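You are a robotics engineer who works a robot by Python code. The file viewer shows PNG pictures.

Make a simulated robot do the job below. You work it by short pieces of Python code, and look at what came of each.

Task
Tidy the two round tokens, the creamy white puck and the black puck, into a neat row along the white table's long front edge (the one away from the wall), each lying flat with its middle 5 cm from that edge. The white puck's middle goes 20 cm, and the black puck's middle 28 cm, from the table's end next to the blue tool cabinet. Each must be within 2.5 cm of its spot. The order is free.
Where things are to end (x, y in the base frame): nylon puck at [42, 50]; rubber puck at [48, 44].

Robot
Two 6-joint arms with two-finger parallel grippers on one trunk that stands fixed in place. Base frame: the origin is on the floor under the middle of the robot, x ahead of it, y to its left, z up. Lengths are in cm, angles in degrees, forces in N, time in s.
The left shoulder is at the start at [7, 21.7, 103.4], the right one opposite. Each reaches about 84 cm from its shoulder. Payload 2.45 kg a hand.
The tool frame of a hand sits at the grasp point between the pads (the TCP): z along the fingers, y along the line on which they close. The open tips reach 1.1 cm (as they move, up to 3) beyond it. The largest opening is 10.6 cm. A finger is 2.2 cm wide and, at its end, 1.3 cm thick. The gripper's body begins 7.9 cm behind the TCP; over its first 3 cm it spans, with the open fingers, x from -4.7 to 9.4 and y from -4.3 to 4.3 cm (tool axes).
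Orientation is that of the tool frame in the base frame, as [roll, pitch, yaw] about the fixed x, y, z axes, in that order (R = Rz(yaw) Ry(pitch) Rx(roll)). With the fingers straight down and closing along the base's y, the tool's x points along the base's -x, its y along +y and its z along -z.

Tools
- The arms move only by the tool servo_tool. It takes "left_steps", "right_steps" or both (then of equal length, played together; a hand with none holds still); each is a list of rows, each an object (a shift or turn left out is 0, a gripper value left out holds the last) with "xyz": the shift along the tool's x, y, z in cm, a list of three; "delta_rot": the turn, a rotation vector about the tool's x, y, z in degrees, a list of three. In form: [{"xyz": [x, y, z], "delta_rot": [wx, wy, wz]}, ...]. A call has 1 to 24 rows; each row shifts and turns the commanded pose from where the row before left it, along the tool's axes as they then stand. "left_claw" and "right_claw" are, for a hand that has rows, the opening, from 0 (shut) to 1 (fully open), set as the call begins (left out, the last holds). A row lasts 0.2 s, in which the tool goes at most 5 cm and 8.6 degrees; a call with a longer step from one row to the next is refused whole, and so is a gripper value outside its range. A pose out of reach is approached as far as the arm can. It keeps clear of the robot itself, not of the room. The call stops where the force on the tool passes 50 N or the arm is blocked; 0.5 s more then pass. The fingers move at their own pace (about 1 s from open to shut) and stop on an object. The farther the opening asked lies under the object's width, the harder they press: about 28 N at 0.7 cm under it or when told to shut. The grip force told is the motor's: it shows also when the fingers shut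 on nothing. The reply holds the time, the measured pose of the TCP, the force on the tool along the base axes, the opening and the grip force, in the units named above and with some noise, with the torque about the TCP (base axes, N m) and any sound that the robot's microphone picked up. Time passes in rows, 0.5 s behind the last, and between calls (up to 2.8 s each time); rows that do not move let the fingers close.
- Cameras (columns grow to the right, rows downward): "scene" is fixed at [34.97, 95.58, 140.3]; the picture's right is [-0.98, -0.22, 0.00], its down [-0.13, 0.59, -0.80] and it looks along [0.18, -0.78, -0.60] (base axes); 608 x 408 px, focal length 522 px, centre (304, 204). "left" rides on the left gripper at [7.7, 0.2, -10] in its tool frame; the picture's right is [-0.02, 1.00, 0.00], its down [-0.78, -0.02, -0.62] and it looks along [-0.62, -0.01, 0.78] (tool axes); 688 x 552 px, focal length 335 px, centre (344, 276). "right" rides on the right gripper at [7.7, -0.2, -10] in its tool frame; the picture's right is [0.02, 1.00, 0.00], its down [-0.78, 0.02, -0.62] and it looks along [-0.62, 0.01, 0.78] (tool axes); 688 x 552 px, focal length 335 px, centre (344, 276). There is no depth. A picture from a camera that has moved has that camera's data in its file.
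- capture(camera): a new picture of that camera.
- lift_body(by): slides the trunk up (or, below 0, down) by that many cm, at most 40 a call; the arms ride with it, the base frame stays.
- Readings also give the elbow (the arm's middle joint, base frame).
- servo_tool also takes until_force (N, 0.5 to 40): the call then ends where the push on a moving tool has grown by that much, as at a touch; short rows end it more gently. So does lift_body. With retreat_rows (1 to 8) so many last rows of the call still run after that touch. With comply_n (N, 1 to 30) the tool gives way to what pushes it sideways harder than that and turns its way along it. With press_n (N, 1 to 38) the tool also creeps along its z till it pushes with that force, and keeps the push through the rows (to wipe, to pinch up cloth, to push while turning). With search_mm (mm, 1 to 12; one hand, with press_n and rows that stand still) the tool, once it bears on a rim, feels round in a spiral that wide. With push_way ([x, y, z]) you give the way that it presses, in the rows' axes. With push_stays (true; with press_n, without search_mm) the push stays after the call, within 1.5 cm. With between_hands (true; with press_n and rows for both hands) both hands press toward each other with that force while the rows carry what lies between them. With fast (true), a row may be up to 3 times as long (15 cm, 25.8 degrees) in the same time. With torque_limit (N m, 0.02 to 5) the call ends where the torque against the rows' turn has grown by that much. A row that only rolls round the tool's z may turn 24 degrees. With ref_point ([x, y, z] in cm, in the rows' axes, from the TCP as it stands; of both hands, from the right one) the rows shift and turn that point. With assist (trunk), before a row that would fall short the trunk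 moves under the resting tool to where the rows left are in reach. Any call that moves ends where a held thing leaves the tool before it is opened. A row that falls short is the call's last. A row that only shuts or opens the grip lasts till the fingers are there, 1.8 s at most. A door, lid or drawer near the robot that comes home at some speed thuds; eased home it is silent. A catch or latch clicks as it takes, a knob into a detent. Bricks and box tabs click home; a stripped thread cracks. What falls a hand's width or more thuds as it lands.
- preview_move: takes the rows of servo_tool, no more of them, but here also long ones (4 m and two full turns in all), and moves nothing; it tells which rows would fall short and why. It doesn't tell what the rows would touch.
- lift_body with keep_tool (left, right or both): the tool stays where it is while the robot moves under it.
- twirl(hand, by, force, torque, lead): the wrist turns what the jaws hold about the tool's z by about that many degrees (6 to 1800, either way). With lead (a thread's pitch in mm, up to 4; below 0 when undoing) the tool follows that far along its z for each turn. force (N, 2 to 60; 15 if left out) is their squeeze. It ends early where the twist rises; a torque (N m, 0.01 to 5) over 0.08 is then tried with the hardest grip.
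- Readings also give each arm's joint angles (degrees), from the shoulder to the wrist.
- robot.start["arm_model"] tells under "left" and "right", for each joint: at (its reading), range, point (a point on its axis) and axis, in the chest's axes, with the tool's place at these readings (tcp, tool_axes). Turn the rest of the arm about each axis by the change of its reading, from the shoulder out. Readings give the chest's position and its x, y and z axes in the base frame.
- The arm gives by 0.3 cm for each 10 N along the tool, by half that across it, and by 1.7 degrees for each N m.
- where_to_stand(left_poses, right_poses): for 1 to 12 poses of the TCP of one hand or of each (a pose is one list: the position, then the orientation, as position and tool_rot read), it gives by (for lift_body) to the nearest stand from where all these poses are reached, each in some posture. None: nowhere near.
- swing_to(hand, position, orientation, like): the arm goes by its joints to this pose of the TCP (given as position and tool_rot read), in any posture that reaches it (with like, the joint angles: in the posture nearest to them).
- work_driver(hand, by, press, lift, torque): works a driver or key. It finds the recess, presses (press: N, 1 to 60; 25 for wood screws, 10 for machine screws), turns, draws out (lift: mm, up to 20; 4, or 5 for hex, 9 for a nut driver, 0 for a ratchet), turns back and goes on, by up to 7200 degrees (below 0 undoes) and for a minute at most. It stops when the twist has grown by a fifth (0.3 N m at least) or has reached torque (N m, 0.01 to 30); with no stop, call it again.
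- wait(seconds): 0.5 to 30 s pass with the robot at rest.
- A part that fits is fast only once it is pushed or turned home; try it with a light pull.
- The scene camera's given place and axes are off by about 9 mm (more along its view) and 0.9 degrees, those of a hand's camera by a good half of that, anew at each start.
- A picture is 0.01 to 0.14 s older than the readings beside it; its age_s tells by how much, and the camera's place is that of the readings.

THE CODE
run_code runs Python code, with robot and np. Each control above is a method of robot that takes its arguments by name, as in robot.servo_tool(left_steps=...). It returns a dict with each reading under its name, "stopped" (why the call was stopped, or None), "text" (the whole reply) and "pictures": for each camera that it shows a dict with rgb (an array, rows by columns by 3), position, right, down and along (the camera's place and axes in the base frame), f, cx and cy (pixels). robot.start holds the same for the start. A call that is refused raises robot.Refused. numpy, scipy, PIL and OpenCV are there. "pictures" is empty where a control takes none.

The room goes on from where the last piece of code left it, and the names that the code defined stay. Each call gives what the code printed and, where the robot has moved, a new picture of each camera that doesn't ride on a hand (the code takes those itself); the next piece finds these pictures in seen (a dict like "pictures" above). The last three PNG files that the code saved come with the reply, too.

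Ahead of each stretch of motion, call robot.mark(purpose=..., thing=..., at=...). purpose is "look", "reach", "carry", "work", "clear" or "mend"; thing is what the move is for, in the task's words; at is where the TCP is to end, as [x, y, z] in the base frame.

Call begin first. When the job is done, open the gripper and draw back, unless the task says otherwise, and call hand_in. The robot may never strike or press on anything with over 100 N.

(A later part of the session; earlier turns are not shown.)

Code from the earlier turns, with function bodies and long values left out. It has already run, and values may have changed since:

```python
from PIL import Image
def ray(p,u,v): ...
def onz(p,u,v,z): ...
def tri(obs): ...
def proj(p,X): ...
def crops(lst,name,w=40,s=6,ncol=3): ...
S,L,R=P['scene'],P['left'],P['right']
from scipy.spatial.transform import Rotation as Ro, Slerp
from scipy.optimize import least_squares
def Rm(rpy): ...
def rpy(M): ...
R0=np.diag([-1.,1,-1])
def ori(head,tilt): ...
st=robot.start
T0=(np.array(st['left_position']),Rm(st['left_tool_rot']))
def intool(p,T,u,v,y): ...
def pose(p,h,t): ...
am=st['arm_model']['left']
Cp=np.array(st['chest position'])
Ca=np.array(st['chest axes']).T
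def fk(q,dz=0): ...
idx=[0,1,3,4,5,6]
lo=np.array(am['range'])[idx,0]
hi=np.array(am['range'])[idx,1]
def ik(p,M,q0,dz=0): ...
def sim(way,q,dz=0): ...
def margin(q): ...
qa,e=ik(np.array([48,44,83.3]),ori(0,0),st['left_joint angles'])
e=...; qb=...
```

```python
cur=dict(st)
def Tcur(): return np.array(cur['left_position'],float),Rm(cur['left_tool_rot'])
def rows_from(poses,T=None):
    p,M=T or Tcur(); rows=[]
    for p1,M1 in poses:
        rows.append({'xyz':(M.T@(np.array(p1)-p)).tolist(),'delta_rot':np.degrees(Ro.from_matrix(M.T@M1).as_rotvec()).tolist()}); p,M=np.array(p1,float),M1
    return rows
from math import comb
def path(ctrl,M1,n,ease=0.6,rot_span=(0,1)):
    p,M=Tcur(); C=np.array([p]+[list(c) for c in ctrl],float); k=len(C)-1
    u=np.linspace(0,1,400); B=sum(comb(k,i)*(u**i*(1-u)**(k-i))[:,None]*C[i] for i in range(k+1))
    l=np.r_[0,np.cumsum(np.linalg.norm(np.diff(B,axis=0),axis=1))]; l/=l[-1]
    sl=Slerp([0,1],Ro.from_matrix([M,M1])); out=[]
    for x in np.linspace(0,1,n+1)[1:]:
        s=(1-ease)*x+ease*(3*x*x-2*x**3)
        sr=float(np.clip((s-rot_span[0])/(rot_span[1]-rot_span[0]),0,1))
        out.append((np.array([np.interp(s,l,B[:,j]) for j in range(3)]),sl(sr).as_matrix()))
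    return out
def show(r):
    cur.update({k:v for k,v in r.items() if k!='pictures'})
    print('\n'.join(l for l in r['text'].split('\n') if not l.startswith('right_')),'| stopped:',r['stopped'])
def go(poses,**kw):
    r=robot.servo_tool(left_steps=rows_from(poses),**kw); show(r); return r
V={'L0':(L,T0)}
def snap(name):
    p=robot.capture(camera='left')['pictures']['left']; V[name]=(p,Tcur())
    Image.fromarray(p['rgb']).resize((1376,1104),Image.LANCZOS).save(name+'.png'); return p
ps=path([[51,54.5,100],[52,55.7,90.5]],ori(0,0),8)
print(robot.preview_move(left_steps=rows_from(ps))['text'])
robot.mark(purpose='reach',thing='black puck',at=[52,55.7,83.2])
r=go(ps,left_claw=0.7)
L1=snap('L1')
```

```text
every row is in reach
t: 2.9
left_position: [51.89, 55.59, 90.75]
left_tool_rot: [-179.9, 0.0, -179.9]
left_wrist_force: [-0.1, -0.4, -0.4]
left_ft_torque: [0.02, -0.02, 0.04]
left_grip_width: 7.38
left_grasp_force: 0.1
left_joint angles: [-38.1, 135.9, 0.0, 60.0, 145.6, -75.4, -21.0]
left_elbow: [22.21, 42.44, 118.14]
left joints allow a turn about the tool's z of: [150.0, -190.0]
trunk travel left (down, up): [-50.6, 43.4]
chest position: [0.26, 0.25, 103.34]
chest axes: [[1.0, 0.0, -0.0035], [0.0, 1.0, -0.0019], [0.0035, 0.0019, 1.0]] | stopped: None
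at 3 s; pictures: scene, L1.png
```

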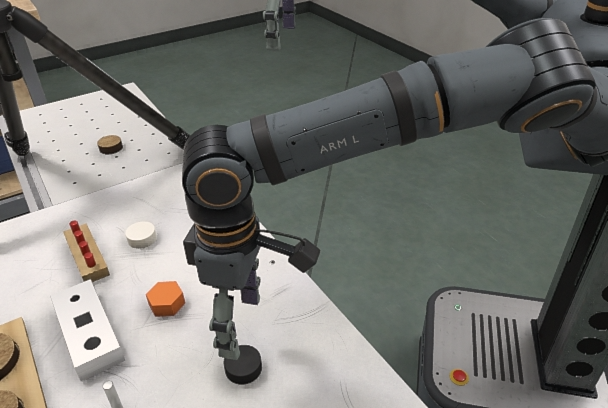

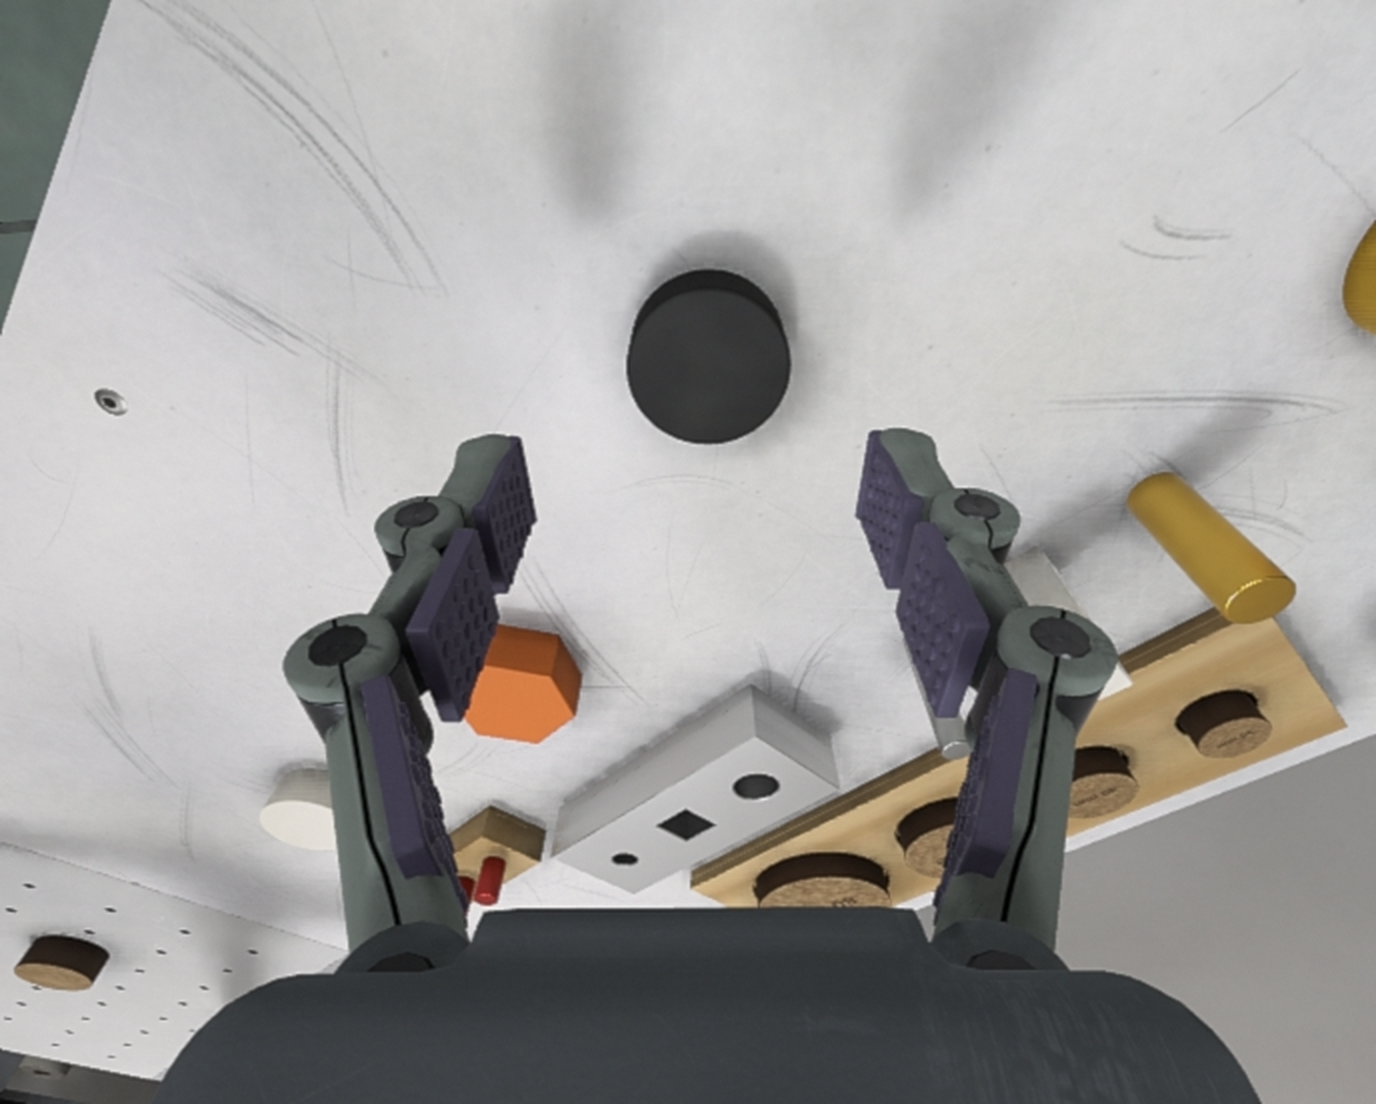

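```python
TR=(np.array(st['right_position']),Rm(st['right_tool_rot']))
views={'S':(S,(np.zeros(3),np.eye(3)),0),'R':(R,TR,2),'L0':(*V['L0'],1),'L1':(*V['L1'],1)}
obs={'screw':{'S':(545,524),'L0':(558,447),'L1':(111,402)},
'black':{'S':(485,721.4),'L0':(911,432),'L1':(709,367)},
'white':{'S':(280,461.4),'L0':(581,721),'R':(1201.6,539.6)},
'h1':{'S':(184,686),'L0':(893,686),'L1':(756,786)},
'h2':{'S':(166,638),'L0':(841,716),'L1':(686,824)},
'h3':{'S':(149,597),'L0':(795,743),'L1':(625,859)},
'cork':{'S':(219,282),'R':(761,733),'L1':(56,974)},
'corner':{'S':(267,166),'R':(407,790),'L0':(95,888)},
'seam':{'S':(399,311),'R':(777,515)},
'peg':{'L0':(1205,555),'L1':(1260,598)},
'board':{'L0':(1273,647),'L1':(1347,727)},
'blk':{'L0':(897,622),'L1':(752,684),'S':(247,718)}}
ontable=['screw','blk','seam']
fing={'L0':(10.6,[(966,461,1,1),(944,550,-1,1),(430,472,1,-1),(452,556,-1,-1)]),
      'L1':(7.38,[(869,433,1,1),(856,513,-1,1),(520,438,1,-1),(536,519,-1,-1)])}
def corr(p,T,c):
    Q=Ro.from_rotvec(T[1]@np.radians(c[3:])).as_matrix()
    q=dict(p);q['position']=p['position']+T[1]@c[:3]
    for k in('right','down','along'): q[k]=Q@p[k]
    return q
def BA():
    names=list(obs); fn=list(fing)
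    X0=[tri([(views[v][0],u/2,w/2) for v,(u,w) in obs[n].items()])[0] for n in names]
    def un(x): return x[:18].reshape(3,6),x[18],x[19],x[20:20+len(fn)],x[20+len(fn):].reshape(-1,3)
    def f(x):
        c,zt,dw,e,X=un(x); cv={v:corr(p,T,c[i]) for v,(p,T,i) in views.items()}
        r=[(c[0]/[.6,.6,.6,.55,.55,.55]),(c[1:]/[.33,.33,.33,.33,.33,.33]).ravel(),[dw/.1,(e[0]-1.1)/.1]]
        for n,Xi in zip(names,X):
            for v,uv in obs[n].items(): r.append((proj(cv[v],Xi)-np.array(uv)/2)/.8)
            if n in ontable: r.append([(Xi[2]-zt)/.1])
        for j,v in enumerate(fn):
            w,l=fing[v];T=views[v][1]
            for u,vv,sx,sy in l: r.append((proj(cv[v],T[0]+T[1]@[1.05*sx,sy*(w/2+dw),e[j]])-[u/2,vv/2])/1.5)
        return np.concatenate(r)
    s=least_squares(f,np.r_[np.zeros(18),80,0,[1.5]*len(fn),np.ravel(X0)],loss='soft_l1')
    c,zt,dw,e,X=un(s.x); sd=np.sqrt(np.diag(np.linalg.inv(s.jac.T@s.jac)))
    print(c,'\ntable',zt,'+-',sd[18],'dw',dw,'ext',e,'rms',np.sqrt((s.fun**2).mean()),abs(s.fun).max())
    for n,Xi in zip(names,X): print(n,Xi)
    return c,zt,dict(zip(names,X)),{v:corr(p,T,c[i]) for v,(p,T,i) in views.items()}
cc,zt,X,cv=BA()
zb=X['black'][2]
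print([onz(cv['L1'],u/2,v/2,zb) for u,v in[(627,365),(791,365),(709,290),(709,444)]], onz(cv['L1'],709/2,269/2,zt))
for nm,pts in [('S',[(200,157),(310,277),(428,407)]),('L0',[(435,1),(250,210)]),('L1',[(56,0),(0,167)]),('R',[(687,39),(388.5,257.5),(204,394)]),('L0',[(651,1),(687,102)])]:
    print(nm,[onz(cv[nm],u,v,zt).round(1)[:2].tolist() for u,v in pts])
```

```text
[[-0.37 -0.19 -0.08  0.77 -0.19 -0.16]
 [ 0.21 -0.24 -0.29  0.15  0.49 -0.37]
 [-0.28 -0.1   0.22 -0.15  0.27  0.28]] 
table 79.70342309399675 +- 0.23565474097211336 dw 0.019795839737214556 ext [1.1 2.6] rms 0.5640826566568723 2.6192577737492684
screw [53.8  35.53 79.69]
black [52.13 56.06 81.35]
white [77.79 34.44 81.38]
h1 [72.65 58.39 82.42]
h2 [76.06 54.96 82.42]
h3 [79.45 51.64 82.44]
cork [98.54  7.85 81.12]
corner [109.9  -24.77  79.33]
seam [77.57  7.26 79.71]
peg [56.92 71.56 86.75]
board [69.39 85.08 81.74]
blk [68.61 58.26 79.71]
[array([52.02, 53.56, 81.35]), array([52.08, 58.56, 81.35]), array([49.83, 56.05, 81.35]), array([54.76, 56.07, 81.35])] [49.7  56.08 79.7 ]
S [[77.6, 7.6], [47.0, 37.5], [27.7, 56.5]]
L0 [[33.2, 51.2], [52.0, 32.3]]
L1 [[43.2, 41.4], [51.4, 33.2]]
R [[53.7, 31.2], [77.5, 7.2], [109.2, -24.4]]
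L0 [[33.5, 69.0], [41.1, 76.6]]
at 3 s; pictures: none, as the robot has not moved
```

```python
robot.mark(purpose='reach',thing='black puck',at=[52.25,56.05,83.1])
r=go(path([[52.25,56.05,87],[52.25,56.05,83.1]],ori(0,0),6,ease=.9))
if r['stopped'] is None and abs(r['left_wrist_force'][2])<4:
    r=robot.servo_tool(left_steps=[{}],left_claw=0.38); show(r)
L2=snap('L2')
```

```text
t: 4.6
left_position: [52.19, 55.99, 83.09]
left_tool_rot: [-179.8, -0.1, -180.0]
left_wrist_force: [-0.4, -0.6, 0.0]
left_ft_torque: [0.02, 0.0, -0.03]
left_grip_width: 7.38
left_grasp_force: 0.0
left_joint angles: [-46.6, 134.7, 0.0, 60.7, 147.9, -66.6, -22.3]
left_elbow: [24.06, 42.88, 115.6]
left joints allow a turn about the tool's z of: [150.0, -190.0]
trunk travel left (down, up): [-50.6, 43.4]
chest position: [0.35, 0.25, 103.26]
chest axes: [[1.0, 0.0, -0.0037], [0.0, 1.0, -0.0021], [0.0037, 0.0021, 1.0]] | stopped: None
t: 5.3
left_position: [52.32, 56.09, 83.25]
left_tool_rot: [179.9, -0.2, 179.9]
left_wrist_force: [0.0, -0.9, 1.9]
left_mean force: [0.54, -0.22, 0.35]
left_ft_torque: [-0.02, 0.0, 0.01]
left_grip_width: 5.01
left_grasp_force: 24.2
left_joint angles: [-46.7, 134.9, 0.0, 60.7, 147.6, -66.6, -22.0]
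left_elbow: [24.25, 42.64, 115.77]
left joints allow a turn about the tool's z of: [150.0, -190.0]
trunk travel left (down, up): [-50.6, 43.4]
chest position: [0.34, 0.21, 103.26]
chest axes: [[1.0, -0.0001, -0.0036], [0.0001, 1.0, -0.0017], [0.0036, 0.0017, 1.0]] | stopped: None
at 5 s; pictures: scene, L2.png
```

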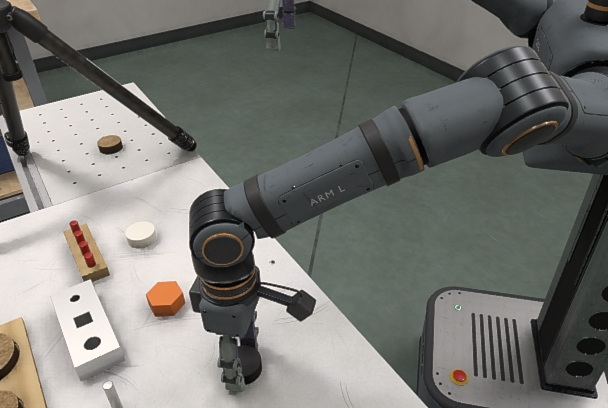

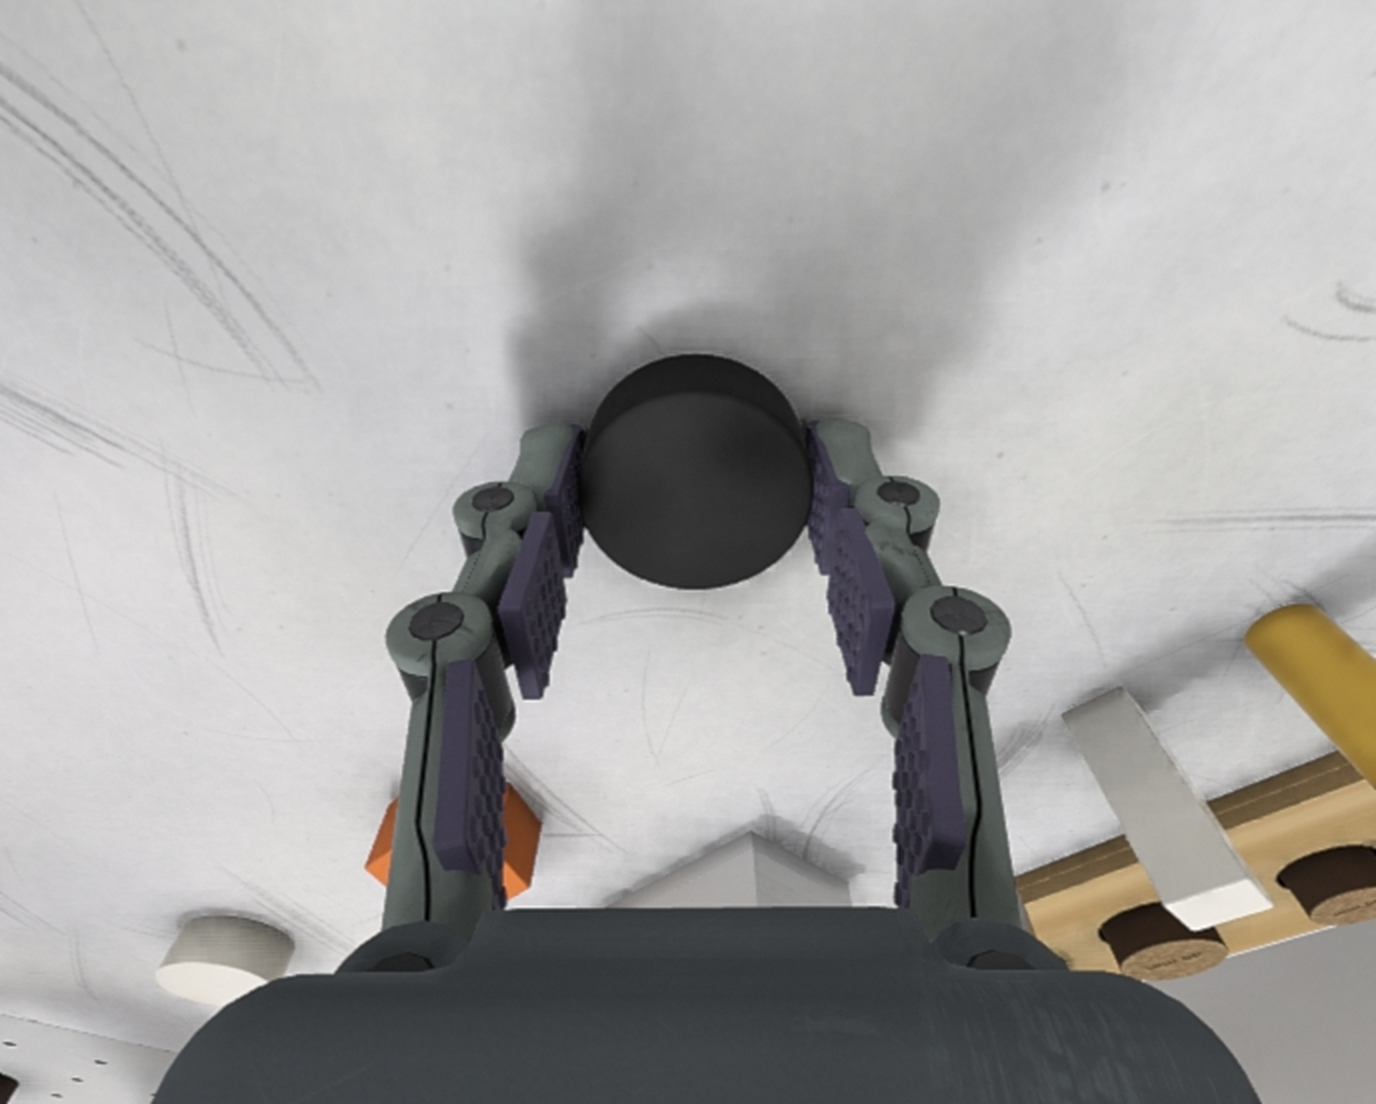

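```python
robot.mark(purpose='carry',thing='black puck',at=[47.9,44,83.2])
ps=path([[52.3,56.05,89.5],[47.9,44,90],[47.9,44,83.9]],ori(0,0),10,ease=.85)
print(robot.preview_move(left_steps=rows_from(ps))['text'])
r=go(ps)
if r['stopped'] is None and r['left_grip_width']>4.6:
    d=r['left_position'][2]-82.9
    r=robot.servo_tool(left_steps=[{'xyz':[0,0,d/4]}]*4,until_force=3); show(r)
L3=snap('L3')
```

```text
every row is in reach
t: 7.2
left_position: [48.96, 47.29, 87.38]
left_tool_rot: [-179.9, -0.1, -180.0]
left_wrist_force: [0.6, 0.3, -0.2]
left_ft_torque: [-0.03, 0.0, 0.03]
left_grip_width: 4.03
left_grasp_force: 0.1
left_joint angles: [-25.3, 132.6, 0.0, 87.0, 133.4, -66.6, -2.3]
left_elbow: [18.23, 43.55, 120.26]
left joints allow a turn about the tool's z of: [170.0, -170.0]
trunk travel left (down, up): [-50.6, 43.4]
chest position: [0.33, 0.25, 103.25]
chest axes: [[1.0, 0.0, -0.0035], [0.0, 1.0, -0.002], [0.0035, 0.002, 1.0]]
stopped in row 7 (left hand): the held thing left the tool; the commanded pose is now the measured one | stopped: stopped in row 7 (left hand): the held thing left the tool; the commanded pose is now the measured one
at 7 s; pictures: scene, L3.png
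```

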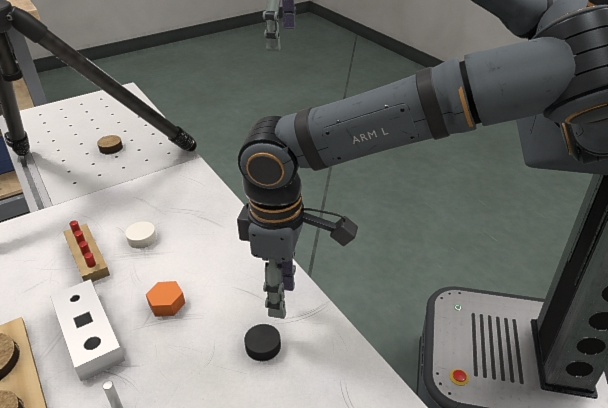

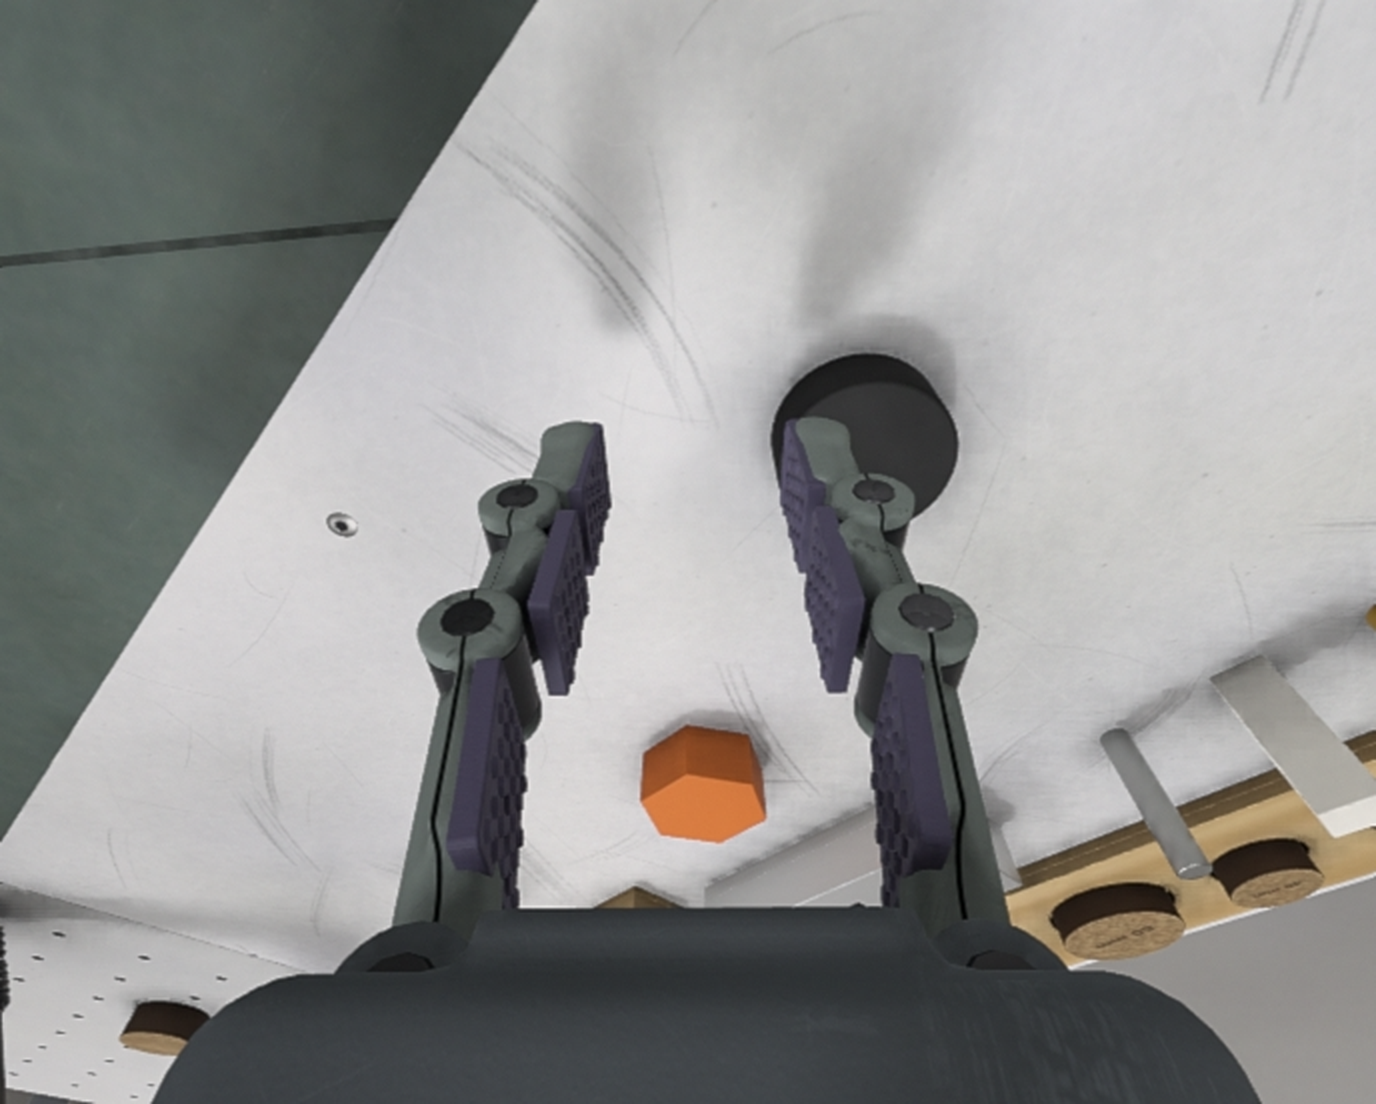

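```python
S3=seen['scene']
views['L2']=(*V['L2'],1);views['L3']=(*V['L3'],1)
obs['screw']['L3']=(342,524)
obs['blk']['L2']=(751,831)
obs['dot']={'L1':(385,53),'L2':(182,46),'L3':(714,204)};ontable.append('dot')
obs['dot2']={'L1':(989,148),'L2':(1106,187)};ontable.append('dot2')
obs['hexA']={'L1':(539,743),'L3':(720,843),'L0':(754,657)}
fing['L3']=(4.03,[(787,421,1,1),(780,500,-1,1),(601,424,1,-1),(611,502,-1,-1)])
cc,zt,X,cv=BA()
crops([(L2,348,240)],'a.png',w=100,s=6)
crops([(L3,380,230)],'b.png',w=120,s=5)
crops([(S3,268,325)],'c.png',w=50,s=8)
def circ(c,r,z,n=720):
    a=np.linspace(0,2*np.pi,n);return np.stack([c[0]+r*np.cos(a),c[1]+r*np.sin(a),z+0*a],1)
def cd(p,C,pts):
    q=proj(p,C);return [np.linalg.norm(q-np.array(t)/2,axis=1).min() for t in pts]
def f(x):
    return np.r_[cd(cv['L1'],circ(x,x[2],x[3],3000),[(627,365),(791,365),(709,290),(709,444)]),cd(cv['L2'],circ(x,x[2],x[3],3000),[(580,490),(813,490),(697,392),(697,589)]),
      cd(cv['L1'],circ(x,x[2],x[4],3000),[(709,269)]),cd(cv['L2'],circ(x,x[2],x[4],3000),[(696,353)])]
from scipy.optimize import minimize
s=minimize(lambda x:(f(x)**2).sum(),[52.3,56,2.5,81.4,79.7],method='Nelder-Mead',options=dict(maxiter=3000,initial_simplex=np.array([52.3,56,2.5,81.4,79.7])+np.vstack([np.zeros(5),.2*np.eye(5)])));print(s.x,f(s.x))
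```

```text
[[-0.63 -0.07 -0.09  0.68 -0.33  0.07]
 [ 0.27 -0.22 -0.25  0.25  0.24 -0.6 ]
 [-0.39 -0.09  0.09 -0.11  0.07  0.12]] 
table 79.64239694121413 +- 0.1952948315156745 dw 0.017776150700694483 ext [1.11 2.62 2.9 ] rms 0.7904276892090113 3.6333365996594225
screw [53.97 35.49 79.68]
black [52.17 56.08 81.34]
white [77.96 34.57 81.5 ]
h1 [72.73 58.51 82.47]
h2 [76.16 55.09 82.48]
h3 [79.56 51.78 82.53]
cork [98.83  7.99 81.35]
corner [110.39 -24.66  79.62]
seam [77.94  7.35 79.66]
peg [57.08 71.88 86.49]
board [69.48 85.39 81.61]
blk [68.75 58.32 79.66]
dot [44.52 47.7  79.54]
dot2 [46.71 63.73 79.64]
hexA [70.31 48.23 81.83]
[52.18 56.16  2.44 81.68 79.74] [1.98 1.08 0.08 0.27 1.36 0.79 0.08 0.19 0.47 0.25]
at 7 s; pictures: a.png, b.png, c.png
```

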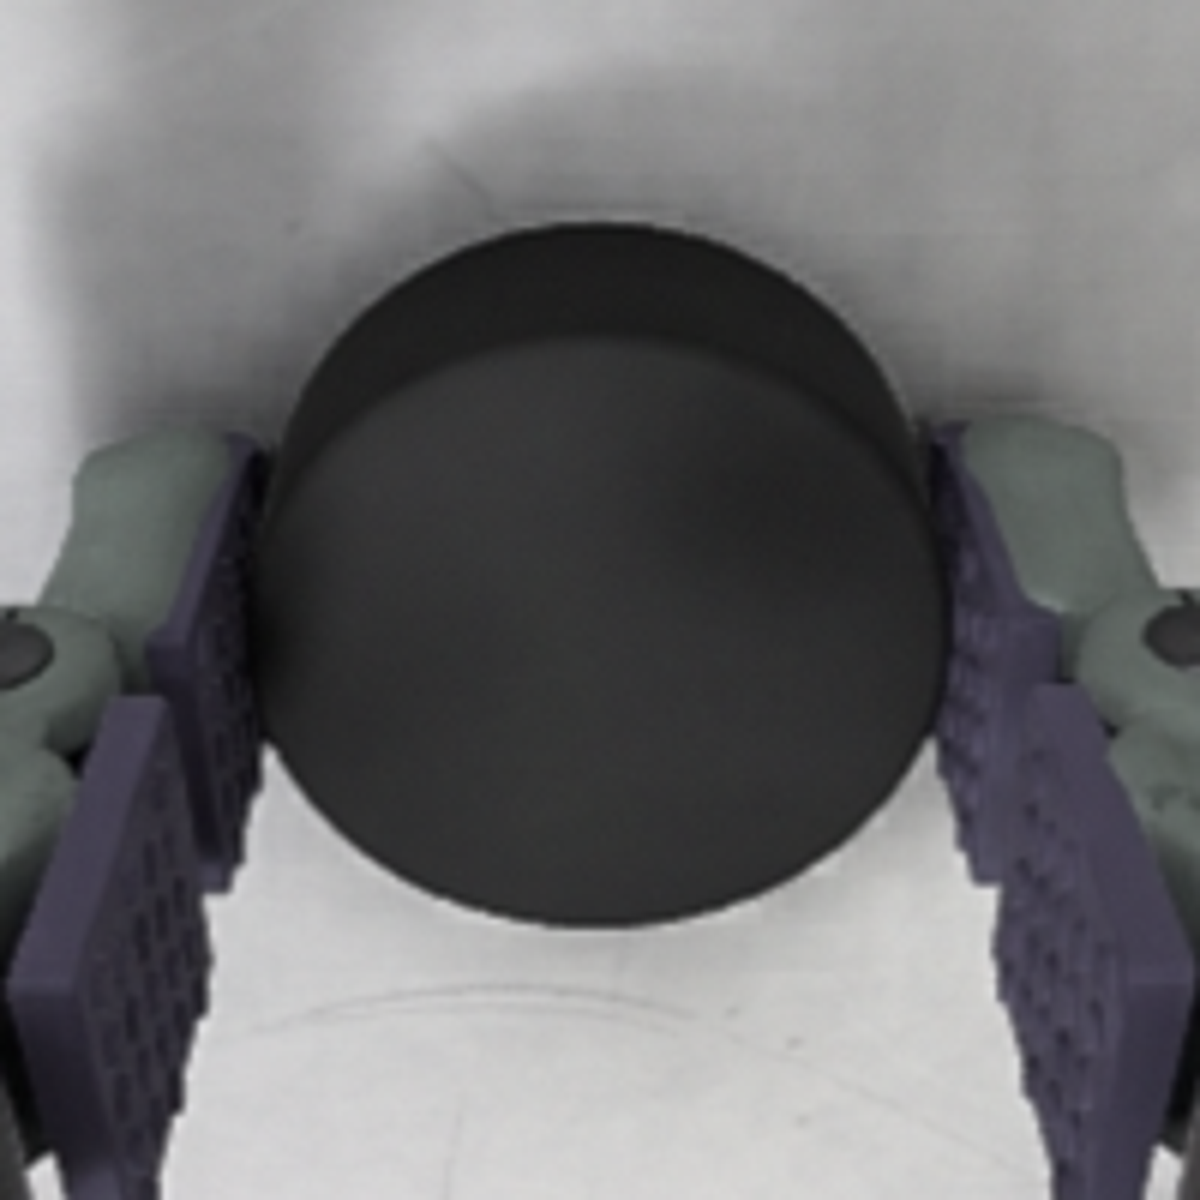

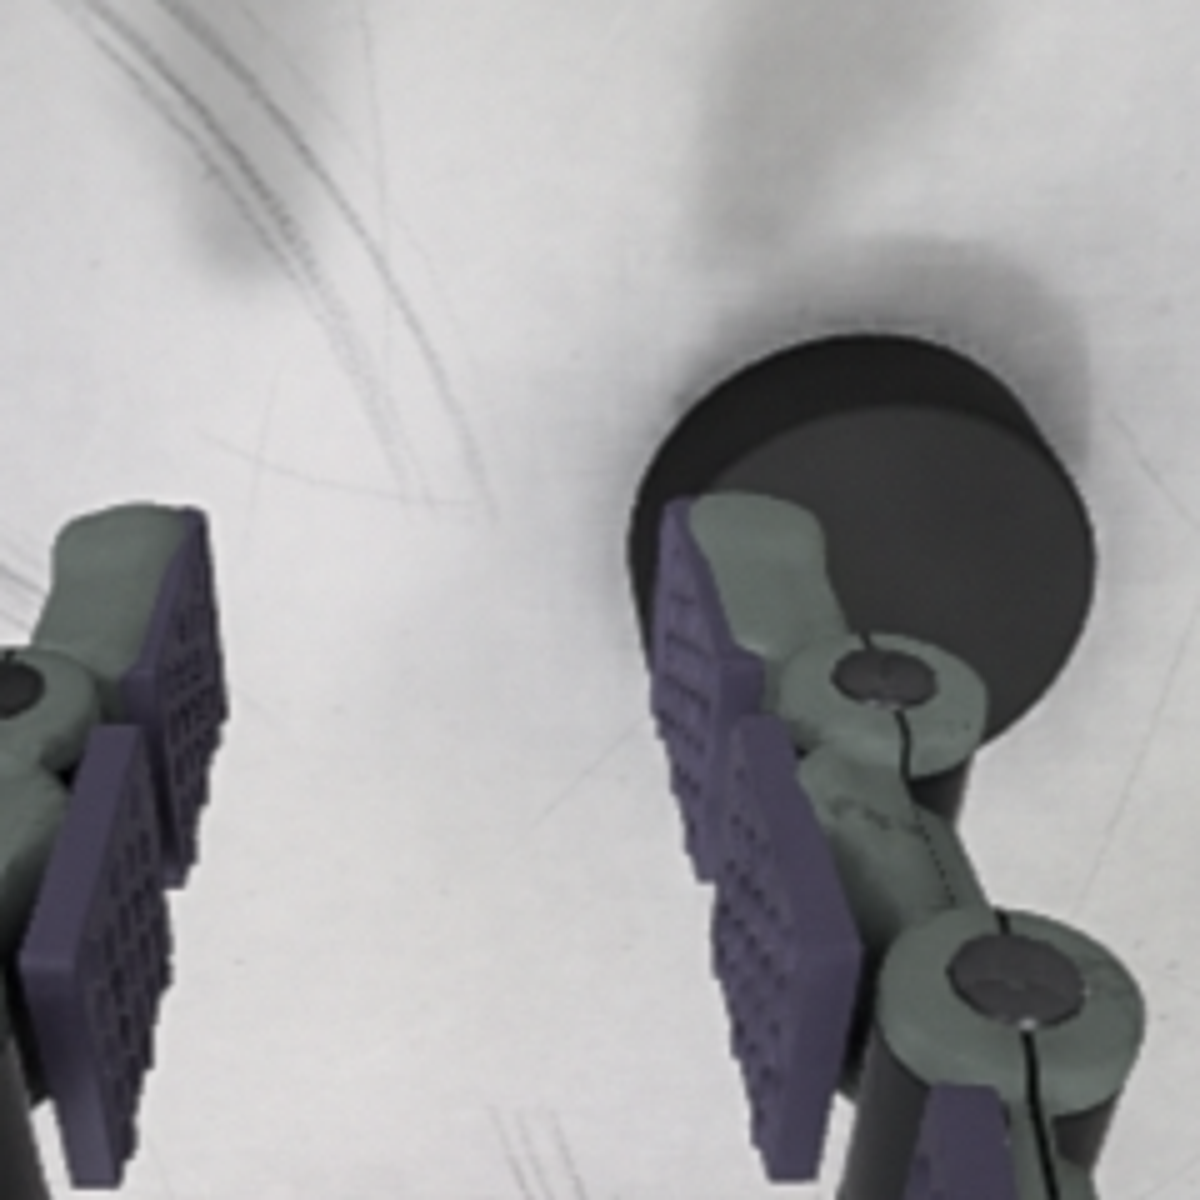

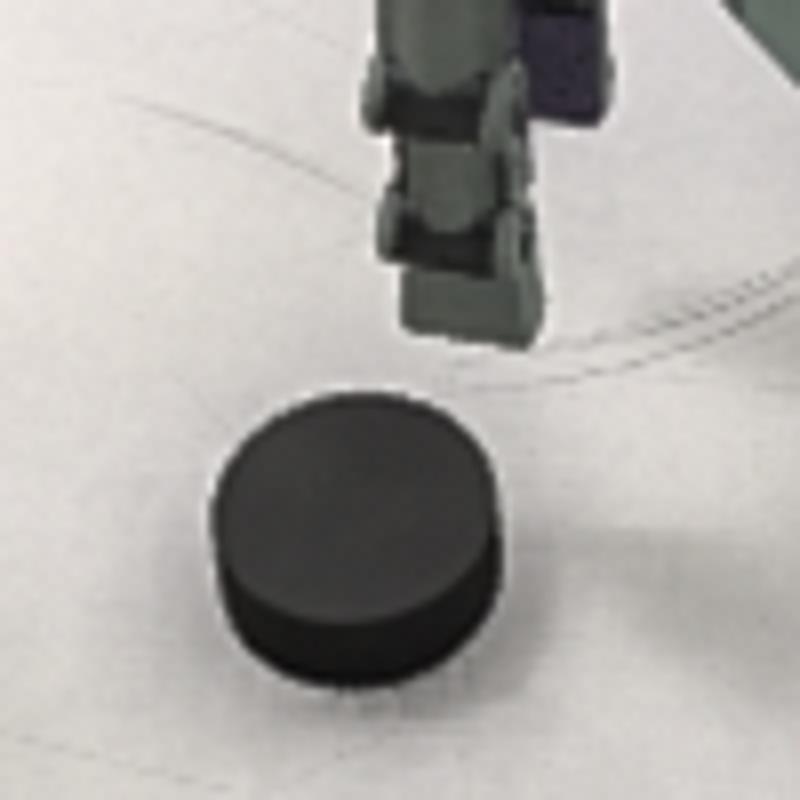

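```python
def fitc(p,top,bot,ztop,zbot,r=2.5):
    Q=np.array([onz(p,u,v,ztop)[:2] for u,v in top]+[onz(p,u,v,zbot)[:2] for u,v in bot])
    s=least_squares(lambda x:np.linalg.norm(Q-x[:2],axis=1)-x[2],np.r_[Q.mean(0),r]);return s.x,s.fun
print(fitc(cv['L3'],[(439,191),(479.2,224),(457,259),(404,207)],[(433,176.6),(385.6,222)],81.5,79.65))
print(onz(cv['S'],262.5,338.4,81.5),onz(cv['S'],242.5,360.7,81.5))
print(fitc(cv['L1'],np.array([(627,365),(791,365),(709,290),(709,444)])/2,[(354.5,134.5)],81.5,79.65))
print(fitc(cv['L2'],np.array([(580,490),(813,490),(697,392),(697,589)])/2,[(348,176.5)],81.5,79.65))
```

```text
(array([50.82, 51.98,  2.46]), array([ 0.  ,  0.  , -0.01, -0.06,  0.03,  0.04]))
[50.61 52.12 81.5 ] [52.17 56.2  81.5 ]
(array([52.24, 56.07,  2.48]), array([ 0.01,  0.01, -0.04, -0.01,  0.02]))
(array([52.3 , 56.2 ,  2.48]), array([-0.02, -0.02, -0.01,  0.01,  0.03]))
at 7 s; pictures: none, as the robot has not moved
```

```python
robot.mark(purpose='mend',thing='black puck',at=[50.8,51.95,82.8])
ps=path([[50.8,51.95,87.8],[50.8,51.95,87.8],[50.8,51.95,86],[50.8,51.95,82.8]],ori(0,0),9,ease=.85)
print(np.array([p for p,_ in ps]))
r=go(ps,left_claw=0.7)
L4=snap('L4')
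p4=corr(*V['L4'],cc[1])
```

```text
[[49.11 47.68 87.41]
 [49.43 48.48 87.48]
 [49.86 49.58 87.56]
 [50.37 50.86 87.52]
 [50.74 51.8  86.64]
 [50.8  51.94 85.27]
 [50.8  51.95 84.08]
 [50.8  51.95 83.22]
 [50.8  51.95 82.8 ]]
t: 9.6
left_position: [50.7, 51.91, 82.79]
left_tool_rot: [-179.8, -0.2, -180.0]
left_wrist_force: [-0.7, 0.1, -0.6]
left_ft_torque: [-0.01, -0.03, -0.01]
left_grip_width: 7.41
left_grasp_force: 0.0
left_joint angles: [-38.0, 132.9, 0.0, 75.0, 139.6, -62.9, -12.2]
left_elbow: [21.7, 43.52, 117.46]
left joints allow a turn about the tool's z of: [160.0, -180.0]
trunk travel left (down, up): [-50.6, 43.4]
chest position: [0.34, 0.23, 103.25]
chest axes: [[1.0, 0.0, -0.0036], [0.0, 1.0, -0.0019], [0.0036, 0.0019, 1.0]] | stopped: None
at 10 s; pictures: scene, L4.png
```

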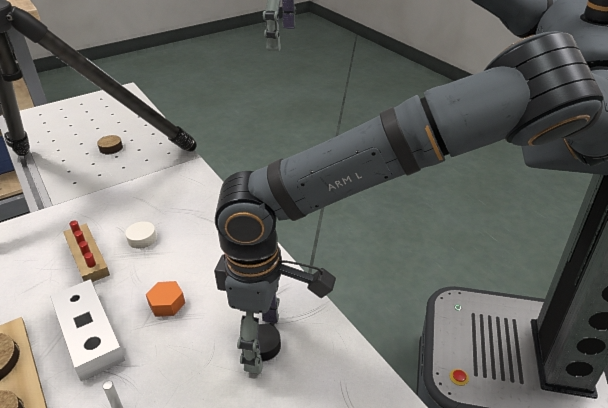

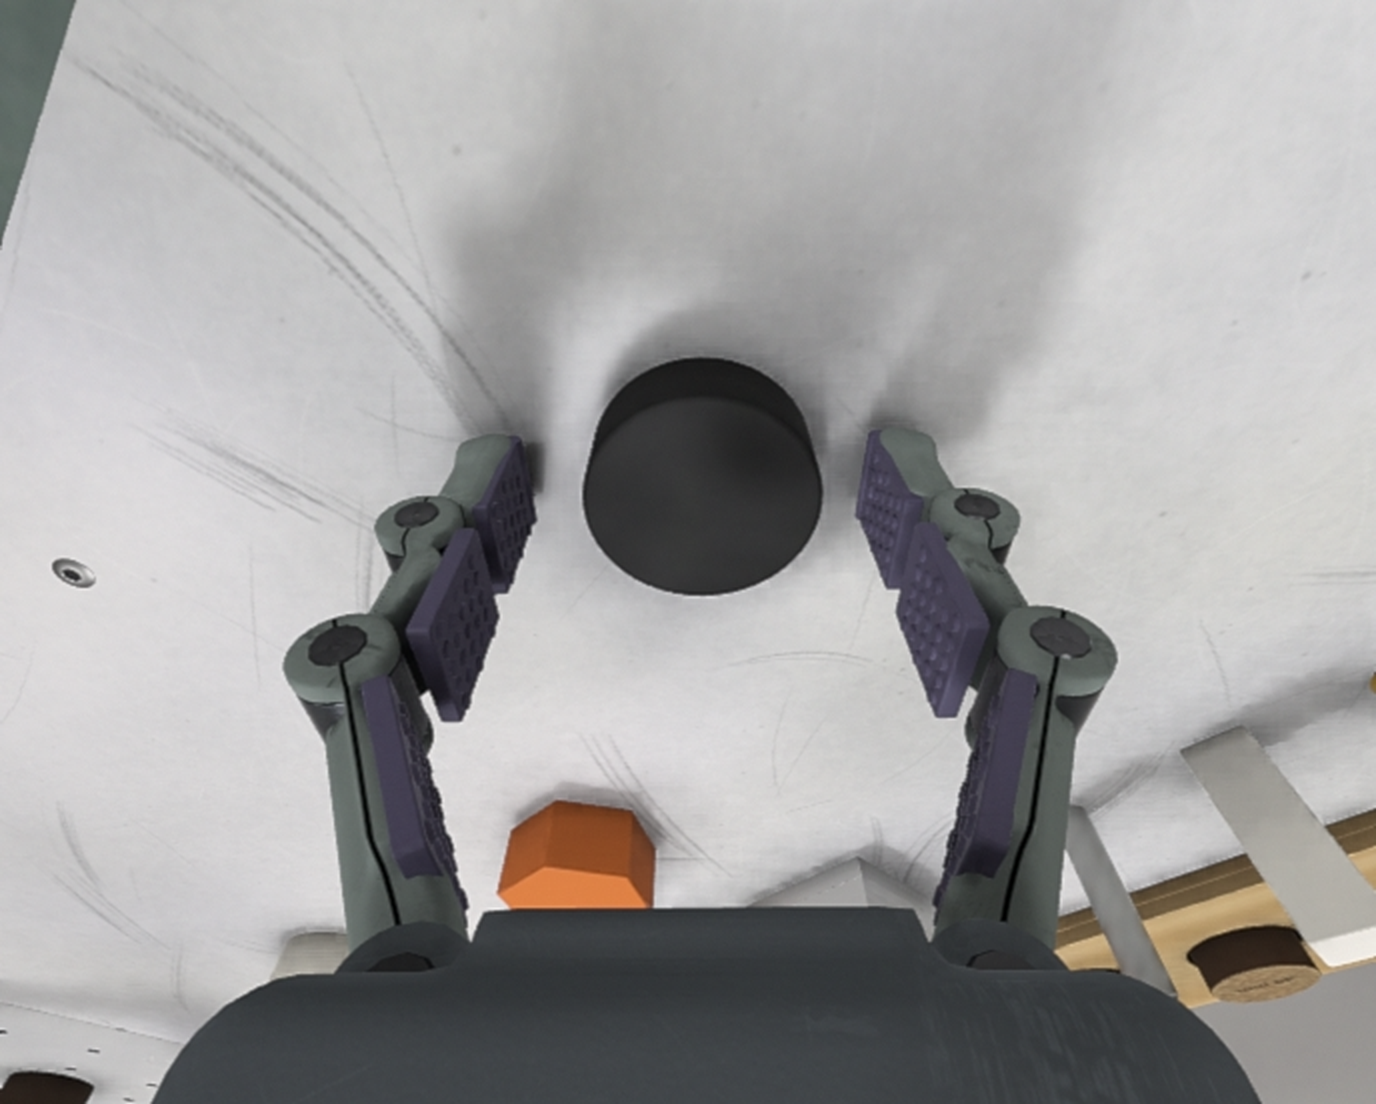

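```python
r=robot.servo_tool(left_steps=[{},{}],left_claw=0.0); show(r)
zg=r['left_position'][2]
if 4.6<r['left_grip_width']<5.3 and abs(r['left_wrist_force'][2])<15:
    robot.mark(purpose='carry',thing='black puck',at=[47.9,44,82.8])
    p=Tcur()[0]
    r=go(path([[p[0],p[1],85.8],[47.9,44,85.8],[47.9,44,83.4]],ori(0,0),9,ease=.85))
    if r['stopped'] is None and r['left_grip_width']>4.6:
        d=r['left_position'][2]-(zg-0.3)
        r=robot.servo_tool(left_steps=[{'xyz':[0,0,d/4]}]*4,until_force=3); show(r)
L5=snap('L5')
```

```text
t: 11.3
left_position: [50.71, 51.76, 82.95]
left_tool_rot: [179.8, -0.2, -180.0]
left_wrist_force: [-1.3, 0.9, 0.8]
left_mean force: [0.36, 0.27, 1.05]
left_ft_torque: [-0.02, 0.03, 0.0]
left_grip_width: 4.97
left_grasp_force: 27.8
left_joint angles: [-37.8, 133.0, 0.0, 75.2, 139.3, -62.8, -12.0]
left_elbow: [21.81, 43.55, 117.52]
left joints allow a turn about the tool's z of: [160.0, -180.0]
trunk travel left (down, up): [-50.6, 43.4]
chest position: [0.3, 0.23, 103.26]
chest axes: [[1.0, 0.0002, -0.0032], [-0.0002, 1.0, -0.0019], [0.0032, 0.0019, 1.0]] | stopped: None
t: 13.6
left_position: [47.88, 44.09, 83.36]
left_tool_rot: [-179.8, 0.1, 180.0]
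left_wrist_force: [1.1, 0.3, 0.1]
left_ft_torque: [0.0, 0.03, 0.0]
left_grip_width: 4.97
left_grasp_force: 27.6
left_joint angles: [-26.7, 131.8, 0.0, 95.0, 129.8, -59.8, 4.3]
left_elbow: [18.75, 43.99, 119.74]
left joints allow a turn about the tool's z of: [170.0, -160.0]
trunk travel left (down, up): [-50.6, 43.4]
chest position: [0.34, 0.23, 103.26]
chest axes: [[1.0, 0.0, -0.0036], [0.0, 1.0, -0.0018], [0.0036, 0.0018, 1.0]] | stopped: None
t: 15.1
left_position: [47.89, 44.21, 82.91]
left_tool_rot: [-179.8, 0.1, 180.0]
left_wrist_force: [-1.5, 0.1, 1.1]
left_ft_torque: [-0.03, 0.08, 0.01]
left_grip_width: 4.97
left_grasp_force: 27.2
left_joint angles: [-27.4, 131.9, 0.0, 94.9, 129.9, -59.2, 4.2]
left_elbow: [19.27, 43.82, 119.53]
left joints allow a turn about the tool's z of: [170.0, -160.0]
trunk travel left (down, up): [-50.6, 43.4]
chest position: [0.37, 0.2, 103.33]
chest axes: [[1.0, 0.0001, -0.0031], [-0.0001, 1.0, -0.0018], [0.0031, 0.0018, 1.0]]
stopped in row 4 (left hand): the force on the tool changed by as much as was asked; the commanded pose now lies on the row's line, as far along as the tool got | stopped: stopped in row 4 (left hand): the force on the tool changed by as much as was asked; the commanded pose now lies on the row's line, as far along as the tool got
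at 15 s; pictures: scene, L5.png
```

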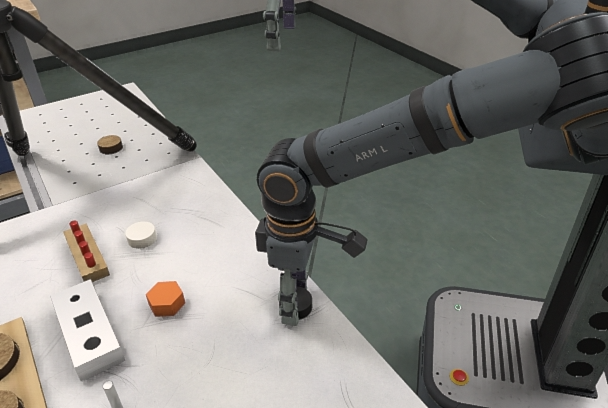

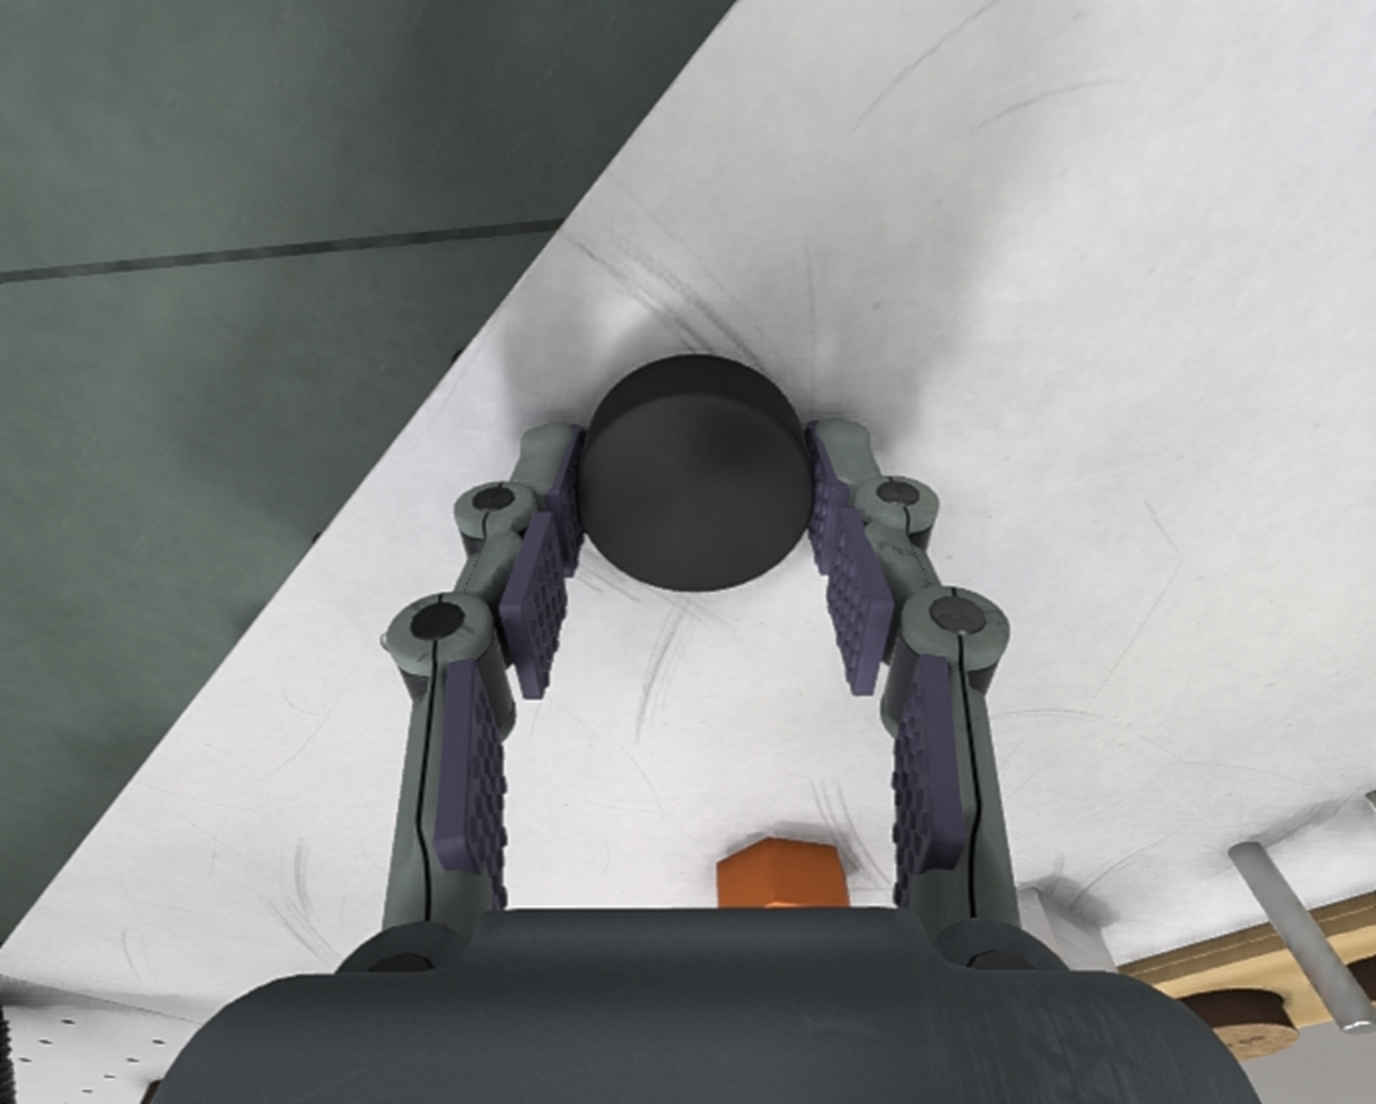

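```python
robot.mark(purpose='clear',thing='black puck',at=[47.9,44.2,97.9])
r=robot.servo_tool(left_steps=[{}],left_claw=0.72); show(r)
if r['left_grip_width']>6.5:
    r=robot.lift_body(by=15); show(r)
L6=snap('L6')
print(r['right_position'])
qa=np.array(r['left_joint angles'])
for tgt in ([71,33.3,94],[69,33,97],[66,32.5,97],[72,33.5,92]):
    qb,e=ik(np.array(tgt),ori(10,36),[50,10,0,60,0,-75,0],15);print(qb,e)
    print(np.array([fk(qa+(qb-qa)*s,15)[0] for s in np.linspace(0,1,11)]).T)
print(robot.where_to_stand(left_poses=[pose([76.8,34.3,83],10,36),pose([41.9,48.6,83],78,36),pose([41.9,48.6,88],78,36),pose([41.5,47,94],78,36),pose([69,33,97],10,36)])['text'])
```

```text
t: 16.1
left_position: [47.92, 44.2, 82.89]
left_tool_rot: [-179.7, 0.0, 180.0]
left_wrist_force: [-0.3, 0.6, -0.5]
left_mean force: [-0.18, 0.34, 0.38]
left_ft_torque: [0.03, -0.02, -0.02]
left_grip_width: 7.64
left_grasp_force: 0.1
left_joint angles: [-27.4, 131.9, 0.0, 94.8, 130.0, -59.2, 4.1]
left_elbow: [19.27, 43.82, 119.53]
left joints allow a turn about the tool's z of: [170.0, -160.0]
trunk travel left (down, up): [-50.6, 43.4]
chest position: [0.4, 0.2, 103.33]
chest axes: [[1.0, -0.0001, -0.0034], [0.0001, 1.0, -0.0017], [0.0034, 0.0017, 1.0]] | stopped: None
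t: 18.2
left_position: [47.87, 44.13, 97.9]
left_tool_rot: [-179.7, 0.0, 180.0]
left_wrist_force: [-0.1, 0.4, 0.2]
left_ft_torque: [0.02, 0.0, -0.01]
left_grip_width: 7.64
left_grasp_force: 0.1
left_joint angles: [-27.5, 131.7, 0.0, 95.0, 129.7, -59.1, 4.2]
left_elbow: [18.76, 43.97, 134.51]
trunk travel left (down, up): [-65.6, 28.4]
chest position: [0.38, 0.26, 118.33]
chest axes: [[1.0, 0.0, -0.003], [0.0, 1.0, -0.0017], [0.003, 0.0017, 1.0]] | stopped: None
[59.95, 1.24, 120.76]
[ 42.62  13.17   0.    74.92   7.3  -82.03   5.47] 9.648051173800679e-12
[[47.46 47.89 48.19 48.76 49.94 51.98 54.95 58.71 62.98 67.26 71.  ]
 [44.02 48.99 53.11 56.09 57.65 57.6  55.84 52.36 47.28 40.83 33.3 ]
 [98.01 98.95 98.67 97.32 95.21 92.77 90.56 89.13 89.01 90.57 94.  ]]
[ 41.55  14.2    0.    82.59   8.28 -88.59   6.42] 8.225376348660001e-13
[[47.46 47.42 47.49 48.   49.23 51.32 54.26 57.89 61.86 65.74 69.  ]
 [44.02 48.49 52.05 54.47 55.57 55.23 53.4  50.11 45.47 39.68 33.  ]
 [98.01 98.66 98.21 96.87 94.99 93.01 91.41 90.68 91.21 93.28 97.  ]]
[ 36.27  15.59   0.    91.65   9.75 -92.3    8.31] 3.5158130937697995e-11
[[47.46 46.87 46.61 46.97 48.11 50.11 52.87 56.19 59.75 63.17 66.  ]
 [44.02 47.89 50.78 52.57 53.14 52.46 50.55 47.45 43.29 38.24 32.5 ]
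 [98.01 98.08 97.2  95.65 93.79 92.04 90.8  90.44 91.26 93.43 97.  ]]
[ 43.16  12.68   0.    70.24   6.89 -77.91   4.98] 1.794349779615363e-10
[[47.46 48.18 48.61 49.19 50.31 52.28 55.23 59.06 63.48 67.99 72.  ]
 [44.02 49.29 53.77 57.1  58.96 59.1  57.38 53.78 48.43 41.55 33.5 ]
 [98.01 99.12 98.97 97.62 95.36 92.63 90.01 88.14 87.59 88.8  92.  ]]
by: -10.0
at 18 s; pictures: scene, L6.png
```

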